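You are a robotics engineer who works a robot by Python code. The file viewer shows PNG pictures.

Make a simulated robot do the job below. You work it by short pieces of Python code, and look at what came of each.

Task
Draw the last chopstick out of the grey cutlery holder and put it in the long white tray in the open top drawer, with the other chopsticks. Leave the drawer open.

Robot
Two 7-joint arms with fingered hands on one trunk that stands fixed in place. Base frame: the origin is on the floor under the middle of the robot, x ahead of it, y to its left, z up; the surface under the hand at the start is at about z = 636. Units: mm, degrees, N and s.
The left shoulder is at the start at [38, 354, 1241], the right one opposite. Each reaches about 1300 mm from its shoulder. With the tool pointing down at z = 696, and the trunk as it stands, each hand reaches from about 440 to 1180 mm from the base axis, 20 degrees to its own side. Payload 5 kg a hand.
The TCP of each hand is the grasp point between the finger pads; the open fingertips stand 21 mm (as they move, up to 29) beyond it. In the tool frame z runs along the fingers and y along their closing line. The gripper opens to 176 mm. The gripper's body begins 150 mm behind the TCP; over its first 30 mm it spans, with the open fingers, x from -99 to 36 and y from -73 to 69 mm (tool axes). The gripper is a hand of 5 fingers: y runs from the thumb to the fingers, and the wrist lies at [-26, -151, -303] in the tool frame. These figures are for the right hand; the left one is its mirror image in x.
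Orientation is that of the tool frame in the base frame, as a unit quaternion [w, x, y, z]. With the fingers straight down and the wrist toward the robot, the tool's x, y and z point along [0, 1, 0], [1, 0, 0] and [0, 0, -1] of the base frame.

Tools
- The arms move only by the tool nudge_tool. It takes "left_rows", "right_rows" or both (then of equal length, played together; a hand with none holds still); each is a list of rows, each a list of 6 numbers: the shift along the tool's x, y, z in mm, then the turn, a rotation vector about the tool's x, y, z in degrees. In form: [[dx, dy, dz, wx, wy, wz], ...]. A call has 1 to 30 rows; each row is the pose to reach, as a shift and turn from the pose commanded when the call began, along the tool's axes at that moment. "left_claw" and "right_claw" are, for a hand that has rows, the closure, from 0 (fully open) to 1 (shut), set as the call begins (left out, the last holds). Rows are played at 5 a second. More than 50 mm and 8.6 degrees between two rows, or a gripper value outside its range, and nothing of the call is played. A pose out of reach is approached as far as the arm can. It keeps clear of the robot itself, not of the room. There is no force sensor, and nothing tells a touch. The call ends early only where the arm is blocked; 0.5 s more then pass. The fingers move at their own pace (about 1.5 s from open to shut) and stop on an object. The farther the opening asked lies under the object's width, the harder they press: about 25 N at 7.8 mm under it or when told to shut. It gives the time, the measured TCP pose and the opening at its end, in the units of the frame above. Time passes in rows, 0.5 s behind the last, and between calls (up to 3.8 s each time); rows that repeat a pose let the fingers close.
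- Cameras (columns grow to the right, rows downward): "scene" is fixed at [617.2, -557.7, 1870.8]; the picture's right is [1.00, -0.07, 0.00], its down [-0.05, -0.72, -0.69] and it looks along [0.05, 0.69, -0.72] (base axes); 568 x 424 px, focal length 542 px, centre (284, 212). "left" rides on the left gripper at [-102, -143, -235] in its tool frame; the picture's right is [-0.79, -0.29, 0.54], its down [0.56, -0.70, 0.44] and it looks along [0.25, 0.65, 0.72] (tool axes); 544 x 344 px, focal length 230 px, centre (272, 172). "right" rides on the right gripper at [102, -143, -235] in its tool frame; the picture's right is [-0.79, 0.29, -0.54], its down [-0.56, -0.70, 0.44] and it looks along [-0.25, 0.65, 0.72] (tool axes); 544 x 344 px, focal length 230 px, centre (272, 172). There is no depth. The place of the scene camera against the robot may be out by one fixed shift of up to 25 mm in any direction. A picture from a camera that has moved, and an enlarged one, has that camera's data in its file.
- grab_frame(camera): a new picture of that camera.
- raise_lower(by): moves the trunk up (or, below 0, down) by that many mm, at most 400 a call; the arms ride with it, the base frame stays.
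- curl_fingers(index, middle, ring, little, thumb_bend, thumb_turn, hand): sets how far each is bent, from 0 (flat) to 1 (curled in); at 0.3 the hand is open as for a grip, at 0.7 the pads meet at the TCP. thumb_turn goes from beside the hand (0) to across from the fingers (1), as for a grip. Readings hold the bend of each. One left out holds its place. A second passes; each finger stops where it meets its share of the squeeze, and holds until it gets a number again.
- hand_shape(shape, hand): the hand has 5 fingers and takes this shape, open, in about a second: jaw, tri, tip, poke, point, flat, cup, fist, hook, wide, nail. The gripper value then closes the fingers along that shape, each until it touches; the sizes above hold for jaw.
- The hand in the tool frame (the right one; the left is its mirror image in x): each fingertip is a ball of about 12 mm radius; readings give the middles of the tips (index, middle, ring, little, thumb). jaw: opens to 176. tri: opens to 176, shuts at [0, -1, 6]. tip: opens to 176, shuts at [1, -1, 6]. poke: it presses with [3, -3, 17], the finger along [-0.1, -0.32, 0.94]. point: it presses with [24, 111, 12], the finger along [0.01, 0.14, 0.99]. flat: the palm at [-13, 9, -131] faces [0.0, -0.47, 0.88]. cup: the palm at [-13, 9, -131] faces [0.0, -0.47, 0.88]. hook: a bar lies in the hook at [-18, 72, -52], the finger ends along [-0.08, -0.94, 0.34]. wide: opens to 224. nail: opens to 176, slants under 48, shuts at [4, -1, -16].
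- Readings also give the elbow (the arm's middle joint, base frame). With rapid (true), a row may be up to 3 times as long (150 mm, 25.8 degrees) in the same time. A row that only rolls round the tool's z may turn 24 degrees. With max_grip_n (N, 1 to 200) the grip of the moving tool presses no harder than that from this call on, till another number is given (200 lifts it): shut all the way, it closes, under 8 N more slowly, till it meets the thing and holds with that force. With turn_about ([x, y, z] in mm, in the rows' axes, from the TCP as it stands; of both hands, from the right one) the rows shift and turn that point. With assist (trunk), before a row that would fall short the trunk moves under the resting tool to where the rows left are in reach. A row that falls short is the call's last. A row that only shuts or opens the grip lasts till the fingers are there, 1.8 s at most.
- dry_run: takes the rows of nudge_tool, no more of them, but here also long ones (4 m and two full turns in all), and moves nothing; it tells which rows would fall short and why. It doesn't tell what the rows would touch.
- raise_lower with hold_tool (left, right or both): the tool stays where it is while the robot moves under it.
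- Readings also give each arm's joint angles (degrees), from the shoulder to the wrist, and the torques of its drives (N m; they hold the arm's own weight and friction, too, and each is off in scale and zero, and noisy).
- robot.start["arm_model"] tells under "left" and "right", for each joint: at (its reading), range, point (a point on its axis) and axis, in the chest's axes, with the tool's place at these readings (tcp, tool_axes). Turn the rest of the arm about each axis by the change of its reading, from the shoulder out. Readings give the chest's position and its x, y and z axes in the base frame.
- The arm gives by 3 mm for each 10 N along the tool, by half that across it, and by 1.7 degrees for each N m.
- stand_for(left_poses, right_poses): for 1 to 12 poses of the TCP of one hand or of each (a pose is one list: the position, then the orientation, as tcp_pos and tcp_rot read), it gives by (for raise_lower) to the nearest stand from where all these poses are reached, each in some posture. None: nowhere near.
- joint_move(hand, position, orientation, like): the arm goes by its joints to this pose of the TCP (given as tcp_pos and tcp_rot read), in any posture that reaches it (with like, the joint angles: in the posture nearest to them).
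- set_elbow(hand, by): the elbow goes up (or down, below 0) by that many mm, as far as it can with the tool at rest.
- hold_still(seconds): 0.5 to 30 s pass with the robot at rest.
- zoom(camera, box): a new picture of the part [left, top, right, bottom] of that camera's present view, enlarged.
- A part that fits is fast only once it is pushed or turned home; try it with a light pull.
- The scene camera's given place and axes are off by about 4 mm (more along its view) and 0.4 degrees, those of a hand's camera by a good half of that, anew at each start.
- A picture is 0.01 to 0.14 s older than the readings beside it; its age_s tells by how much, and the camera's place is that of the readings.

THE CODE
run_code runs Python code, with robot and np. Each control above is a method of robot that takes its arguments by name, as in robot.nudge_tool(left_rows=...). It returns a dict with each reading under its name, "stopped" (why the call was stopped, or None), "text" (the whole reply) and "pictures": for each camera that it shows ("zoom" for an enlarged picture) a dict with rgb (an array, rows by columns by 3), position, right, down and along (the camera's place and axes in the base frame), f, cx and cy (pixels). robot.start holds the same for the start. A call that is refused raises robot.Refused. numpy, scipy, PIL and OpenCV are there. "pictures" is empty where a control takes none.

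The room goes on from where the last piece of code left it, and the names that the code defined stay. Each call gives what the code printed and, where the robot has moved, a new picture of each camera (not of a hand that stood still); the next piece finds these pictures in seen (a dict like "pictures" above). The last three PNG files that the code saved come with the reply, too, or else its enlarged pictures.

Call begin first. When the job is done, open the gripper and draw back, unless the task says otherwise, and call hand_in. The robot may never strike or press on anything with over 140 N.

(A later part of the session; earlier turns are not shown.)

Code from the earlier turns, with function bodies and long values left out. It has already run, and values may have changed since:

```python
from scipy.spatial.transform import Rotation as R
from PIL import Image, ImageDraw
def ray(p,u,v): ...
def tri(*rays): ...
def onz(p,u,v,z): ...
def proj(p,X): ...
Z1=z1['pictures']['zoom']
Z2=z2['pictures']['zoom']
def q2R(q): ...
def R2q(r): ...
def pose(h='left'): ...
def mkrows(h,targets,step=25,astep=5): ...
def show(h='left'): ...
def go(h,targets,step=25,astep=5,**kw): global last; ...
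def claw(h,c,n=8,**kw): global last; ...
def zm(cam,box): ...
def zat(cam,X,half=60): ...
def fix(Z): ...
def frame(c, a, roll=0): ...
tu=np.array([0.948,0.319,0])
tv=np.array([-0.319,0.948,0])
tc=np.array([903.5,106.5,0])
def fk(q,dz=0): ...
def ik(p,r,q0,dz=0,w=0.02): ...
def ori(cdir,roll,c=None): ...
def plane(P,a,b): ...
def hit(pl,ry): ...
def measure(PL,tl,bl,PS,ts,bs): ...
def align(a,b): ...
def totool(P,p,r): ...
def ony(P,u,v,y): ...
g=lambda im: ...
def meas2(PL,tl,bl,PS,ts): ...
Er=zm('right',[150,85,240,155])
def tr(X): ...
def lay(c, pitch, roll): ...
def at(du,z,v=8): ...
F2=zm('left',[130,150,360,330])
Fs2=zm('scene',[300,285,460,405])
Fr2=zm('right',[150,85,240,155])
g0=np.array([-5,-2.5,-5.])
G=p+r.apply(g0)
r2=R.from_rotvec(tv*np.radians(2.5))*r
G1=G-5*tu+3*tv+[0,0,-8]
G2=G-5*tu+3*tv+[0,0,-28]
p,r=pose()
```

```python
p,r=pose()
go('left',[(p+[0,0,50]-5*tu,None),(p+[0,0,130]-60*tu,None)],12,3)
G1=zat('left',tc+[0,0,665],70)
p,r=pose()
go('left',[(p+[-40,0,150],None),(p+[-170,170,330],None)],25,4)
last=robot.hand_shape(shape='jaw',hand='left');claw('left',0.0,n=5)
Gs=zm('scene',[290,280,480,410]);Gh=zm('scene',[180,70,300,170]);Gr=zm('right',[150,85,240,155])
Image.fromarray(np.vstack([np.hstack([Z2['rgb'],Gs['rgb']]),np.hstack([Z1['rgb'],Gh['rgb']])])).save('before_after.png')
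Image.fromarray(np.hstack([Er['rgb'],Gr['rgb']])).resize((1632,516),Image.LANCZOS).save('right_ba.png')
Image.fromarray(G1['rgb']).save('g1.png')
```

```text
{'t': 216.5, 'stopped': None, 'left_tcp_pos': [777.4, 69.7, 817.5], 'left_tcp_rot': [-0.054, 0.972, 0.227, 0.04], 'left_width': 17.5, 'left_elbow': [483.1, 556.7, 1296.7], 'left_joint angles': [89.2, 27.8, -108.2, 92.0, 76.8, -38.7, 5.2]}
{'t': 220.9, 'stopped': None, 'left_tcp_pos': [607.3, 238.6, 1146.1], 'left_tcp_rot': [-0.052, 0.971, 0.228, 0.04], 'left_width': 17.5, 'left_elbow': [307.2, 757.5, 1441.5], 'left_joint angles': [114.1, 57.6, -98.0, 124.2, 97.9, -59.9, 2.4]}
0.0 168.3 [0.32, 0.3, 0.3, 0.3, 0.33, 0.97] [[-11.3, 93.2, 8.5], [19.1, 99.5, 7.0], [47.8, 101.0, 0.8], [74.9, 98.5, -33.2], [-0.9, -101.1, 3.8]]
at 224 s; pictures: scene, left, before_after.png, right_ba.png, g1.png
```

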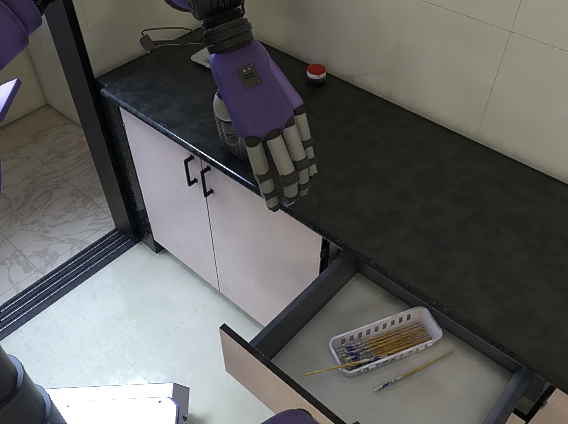

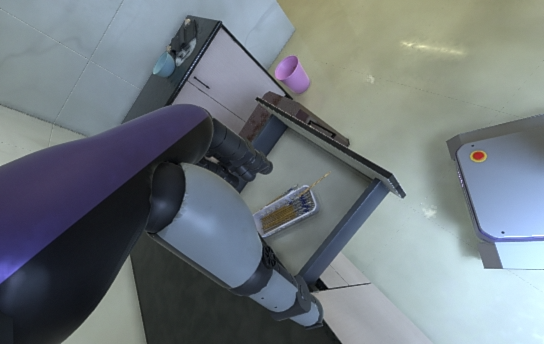

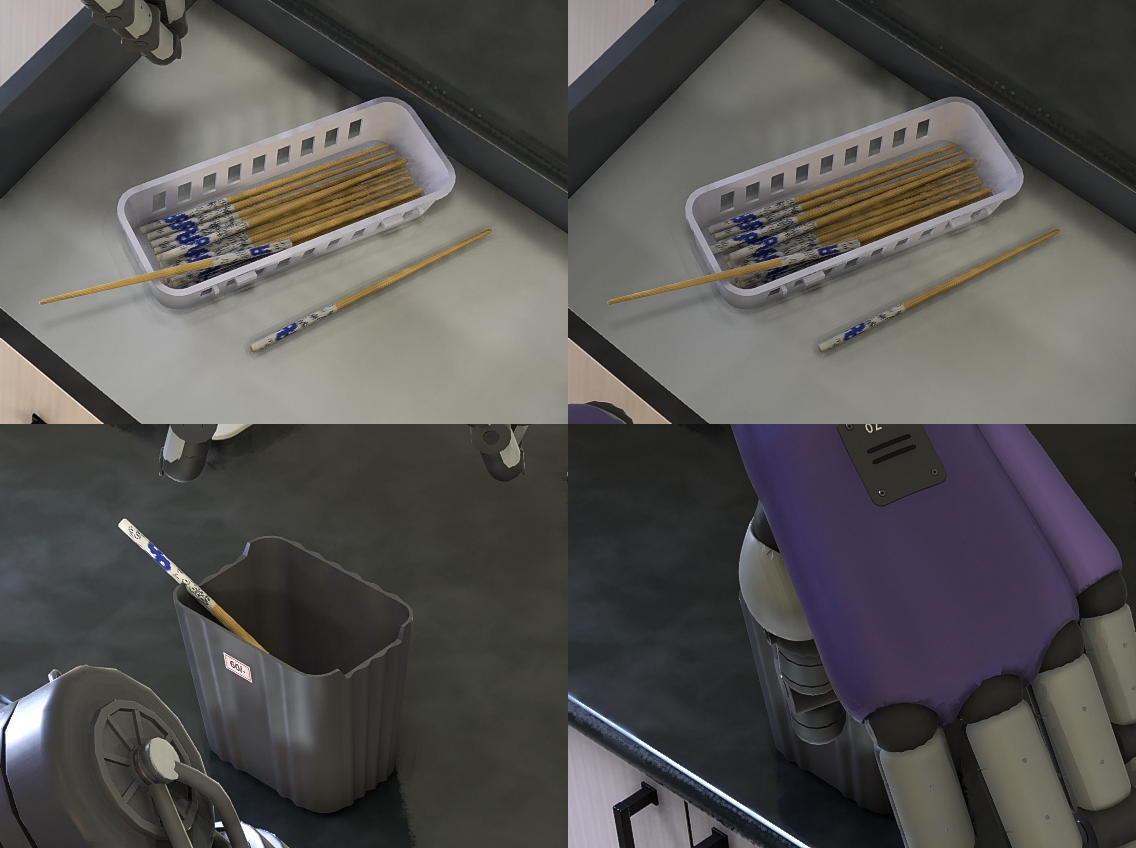

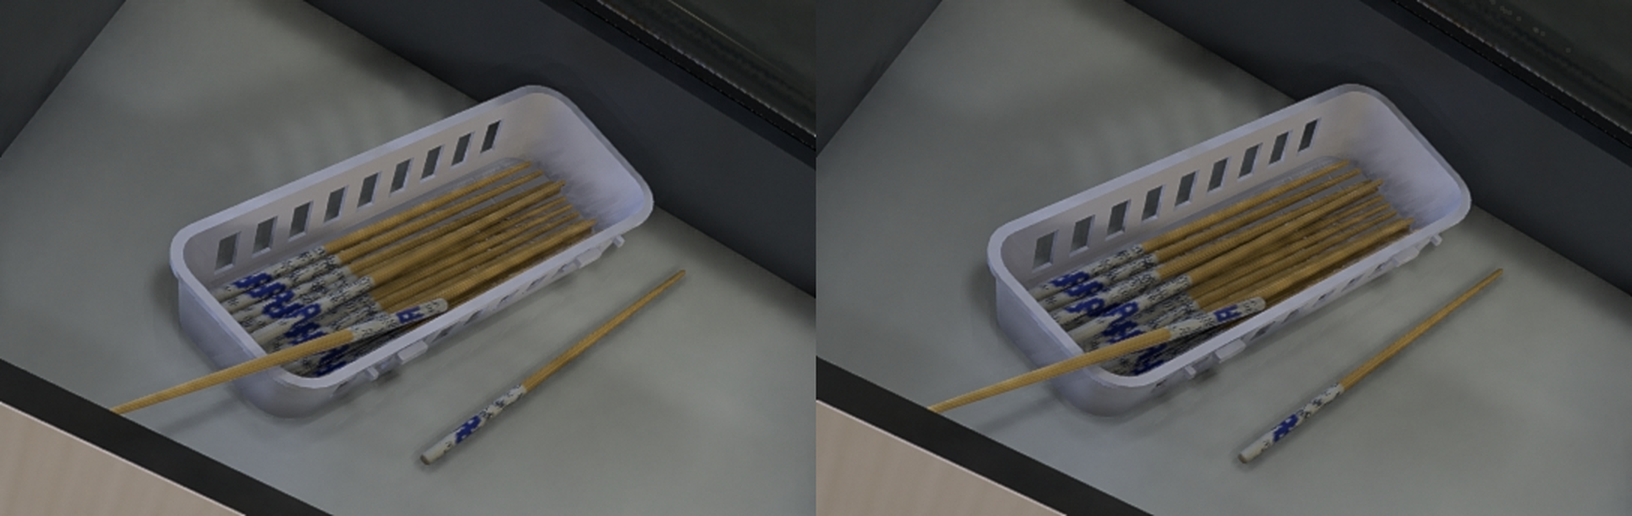

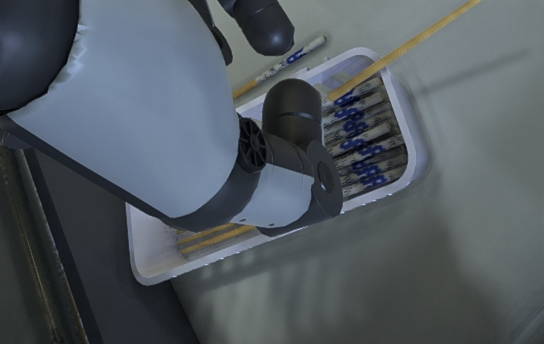

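```python
p,r=pose()
go('left',[(p+[130,40,30],None)],20,4)
Gh=zm('scene',[180,70,300,170]);Gs2=zm('scene',[300,285,460,405])
g=lambda im:(255*(im/255.)**0.7).astype(np.uint8)
A_=g(Z2['rgb'][120:310,110:450]);B_=g(Gs['rgb'][120:310,110:450])
Image.fromarray(np.vstack([A_,B_])).resize((1190,1330),Image.LANCZOS).save('pile.png')
Image.fromarray(np.hstack([Z1['rgb'],Gh['rgb']])).save('holder.png')
```

```text
{'t': 227.4, 'stopped': None, 'left_tcp_pos': [737.5, 280.9, 1176.0], 'left_tcp_rot': [-0.053, 0.972, 0.227, 0.037], 'left_width': 168.3, 'left_elbow': [345.3, 722.2, 1442.9], 'left_joint angles': [112.1, 52.0, -96.5, 103.2, 106.1, -63.5, -14.7]}
at 227 s; pictures: scene, left, pile.png, holder.png
```

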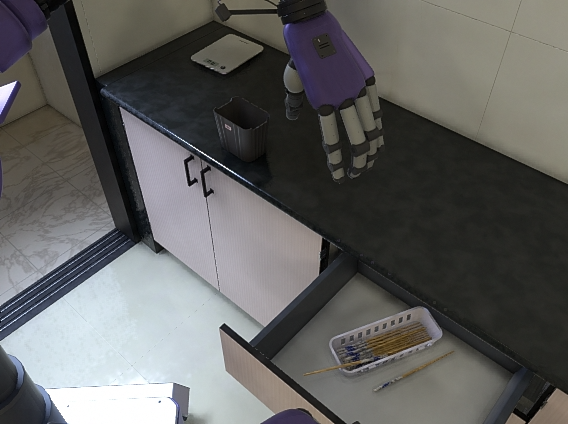

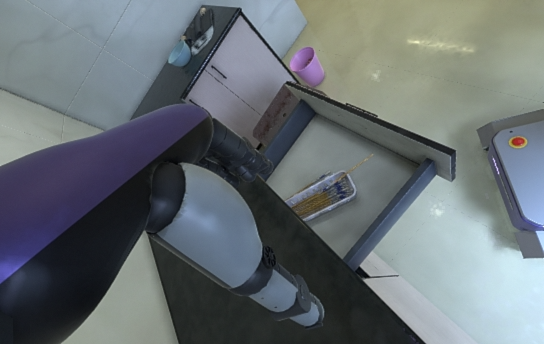

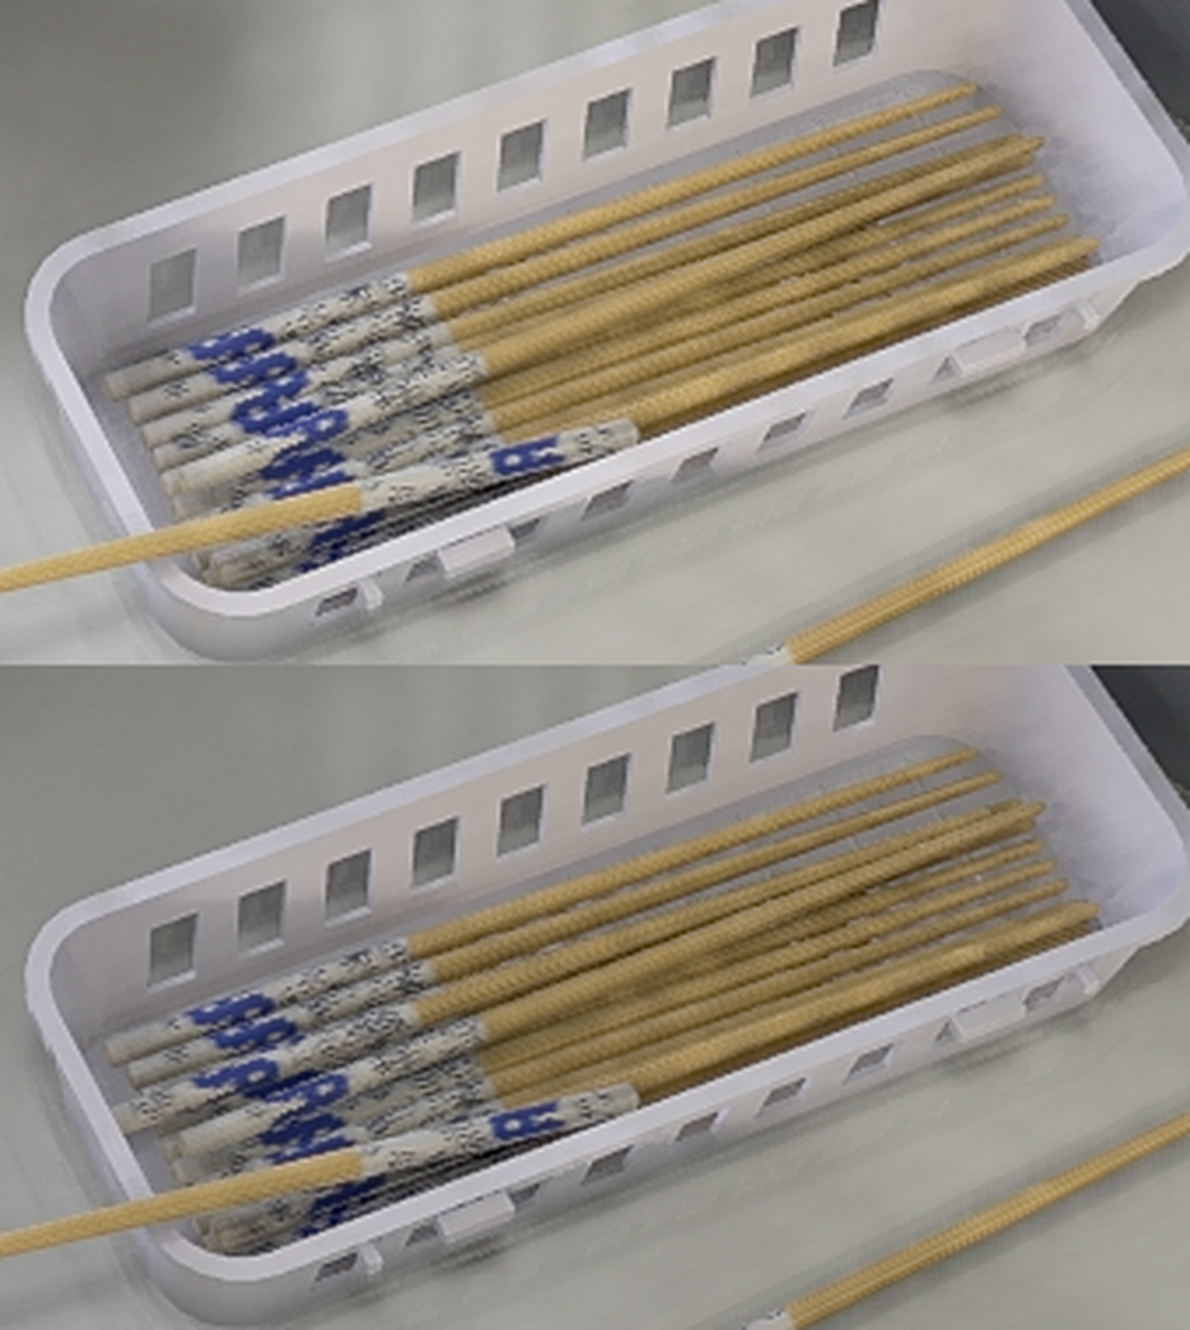

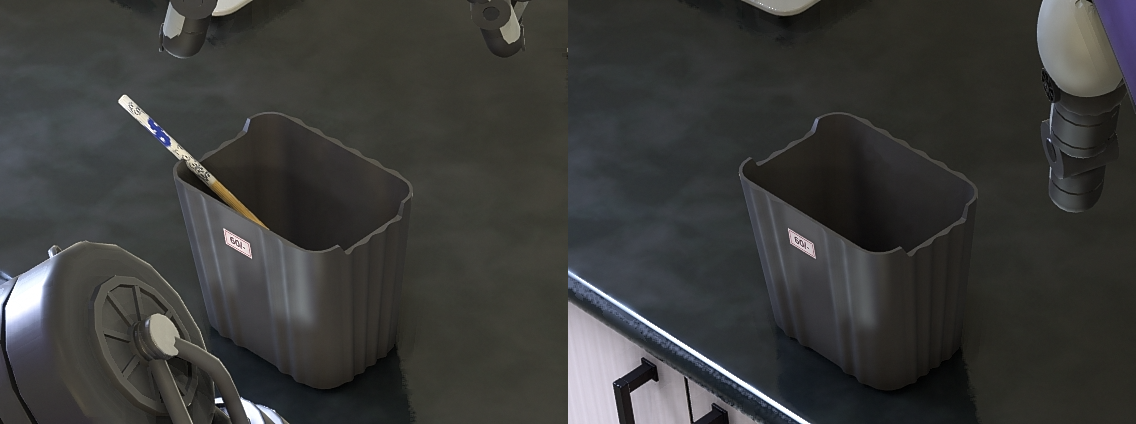

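Request:
hand_in()

```text
Handed in.
```

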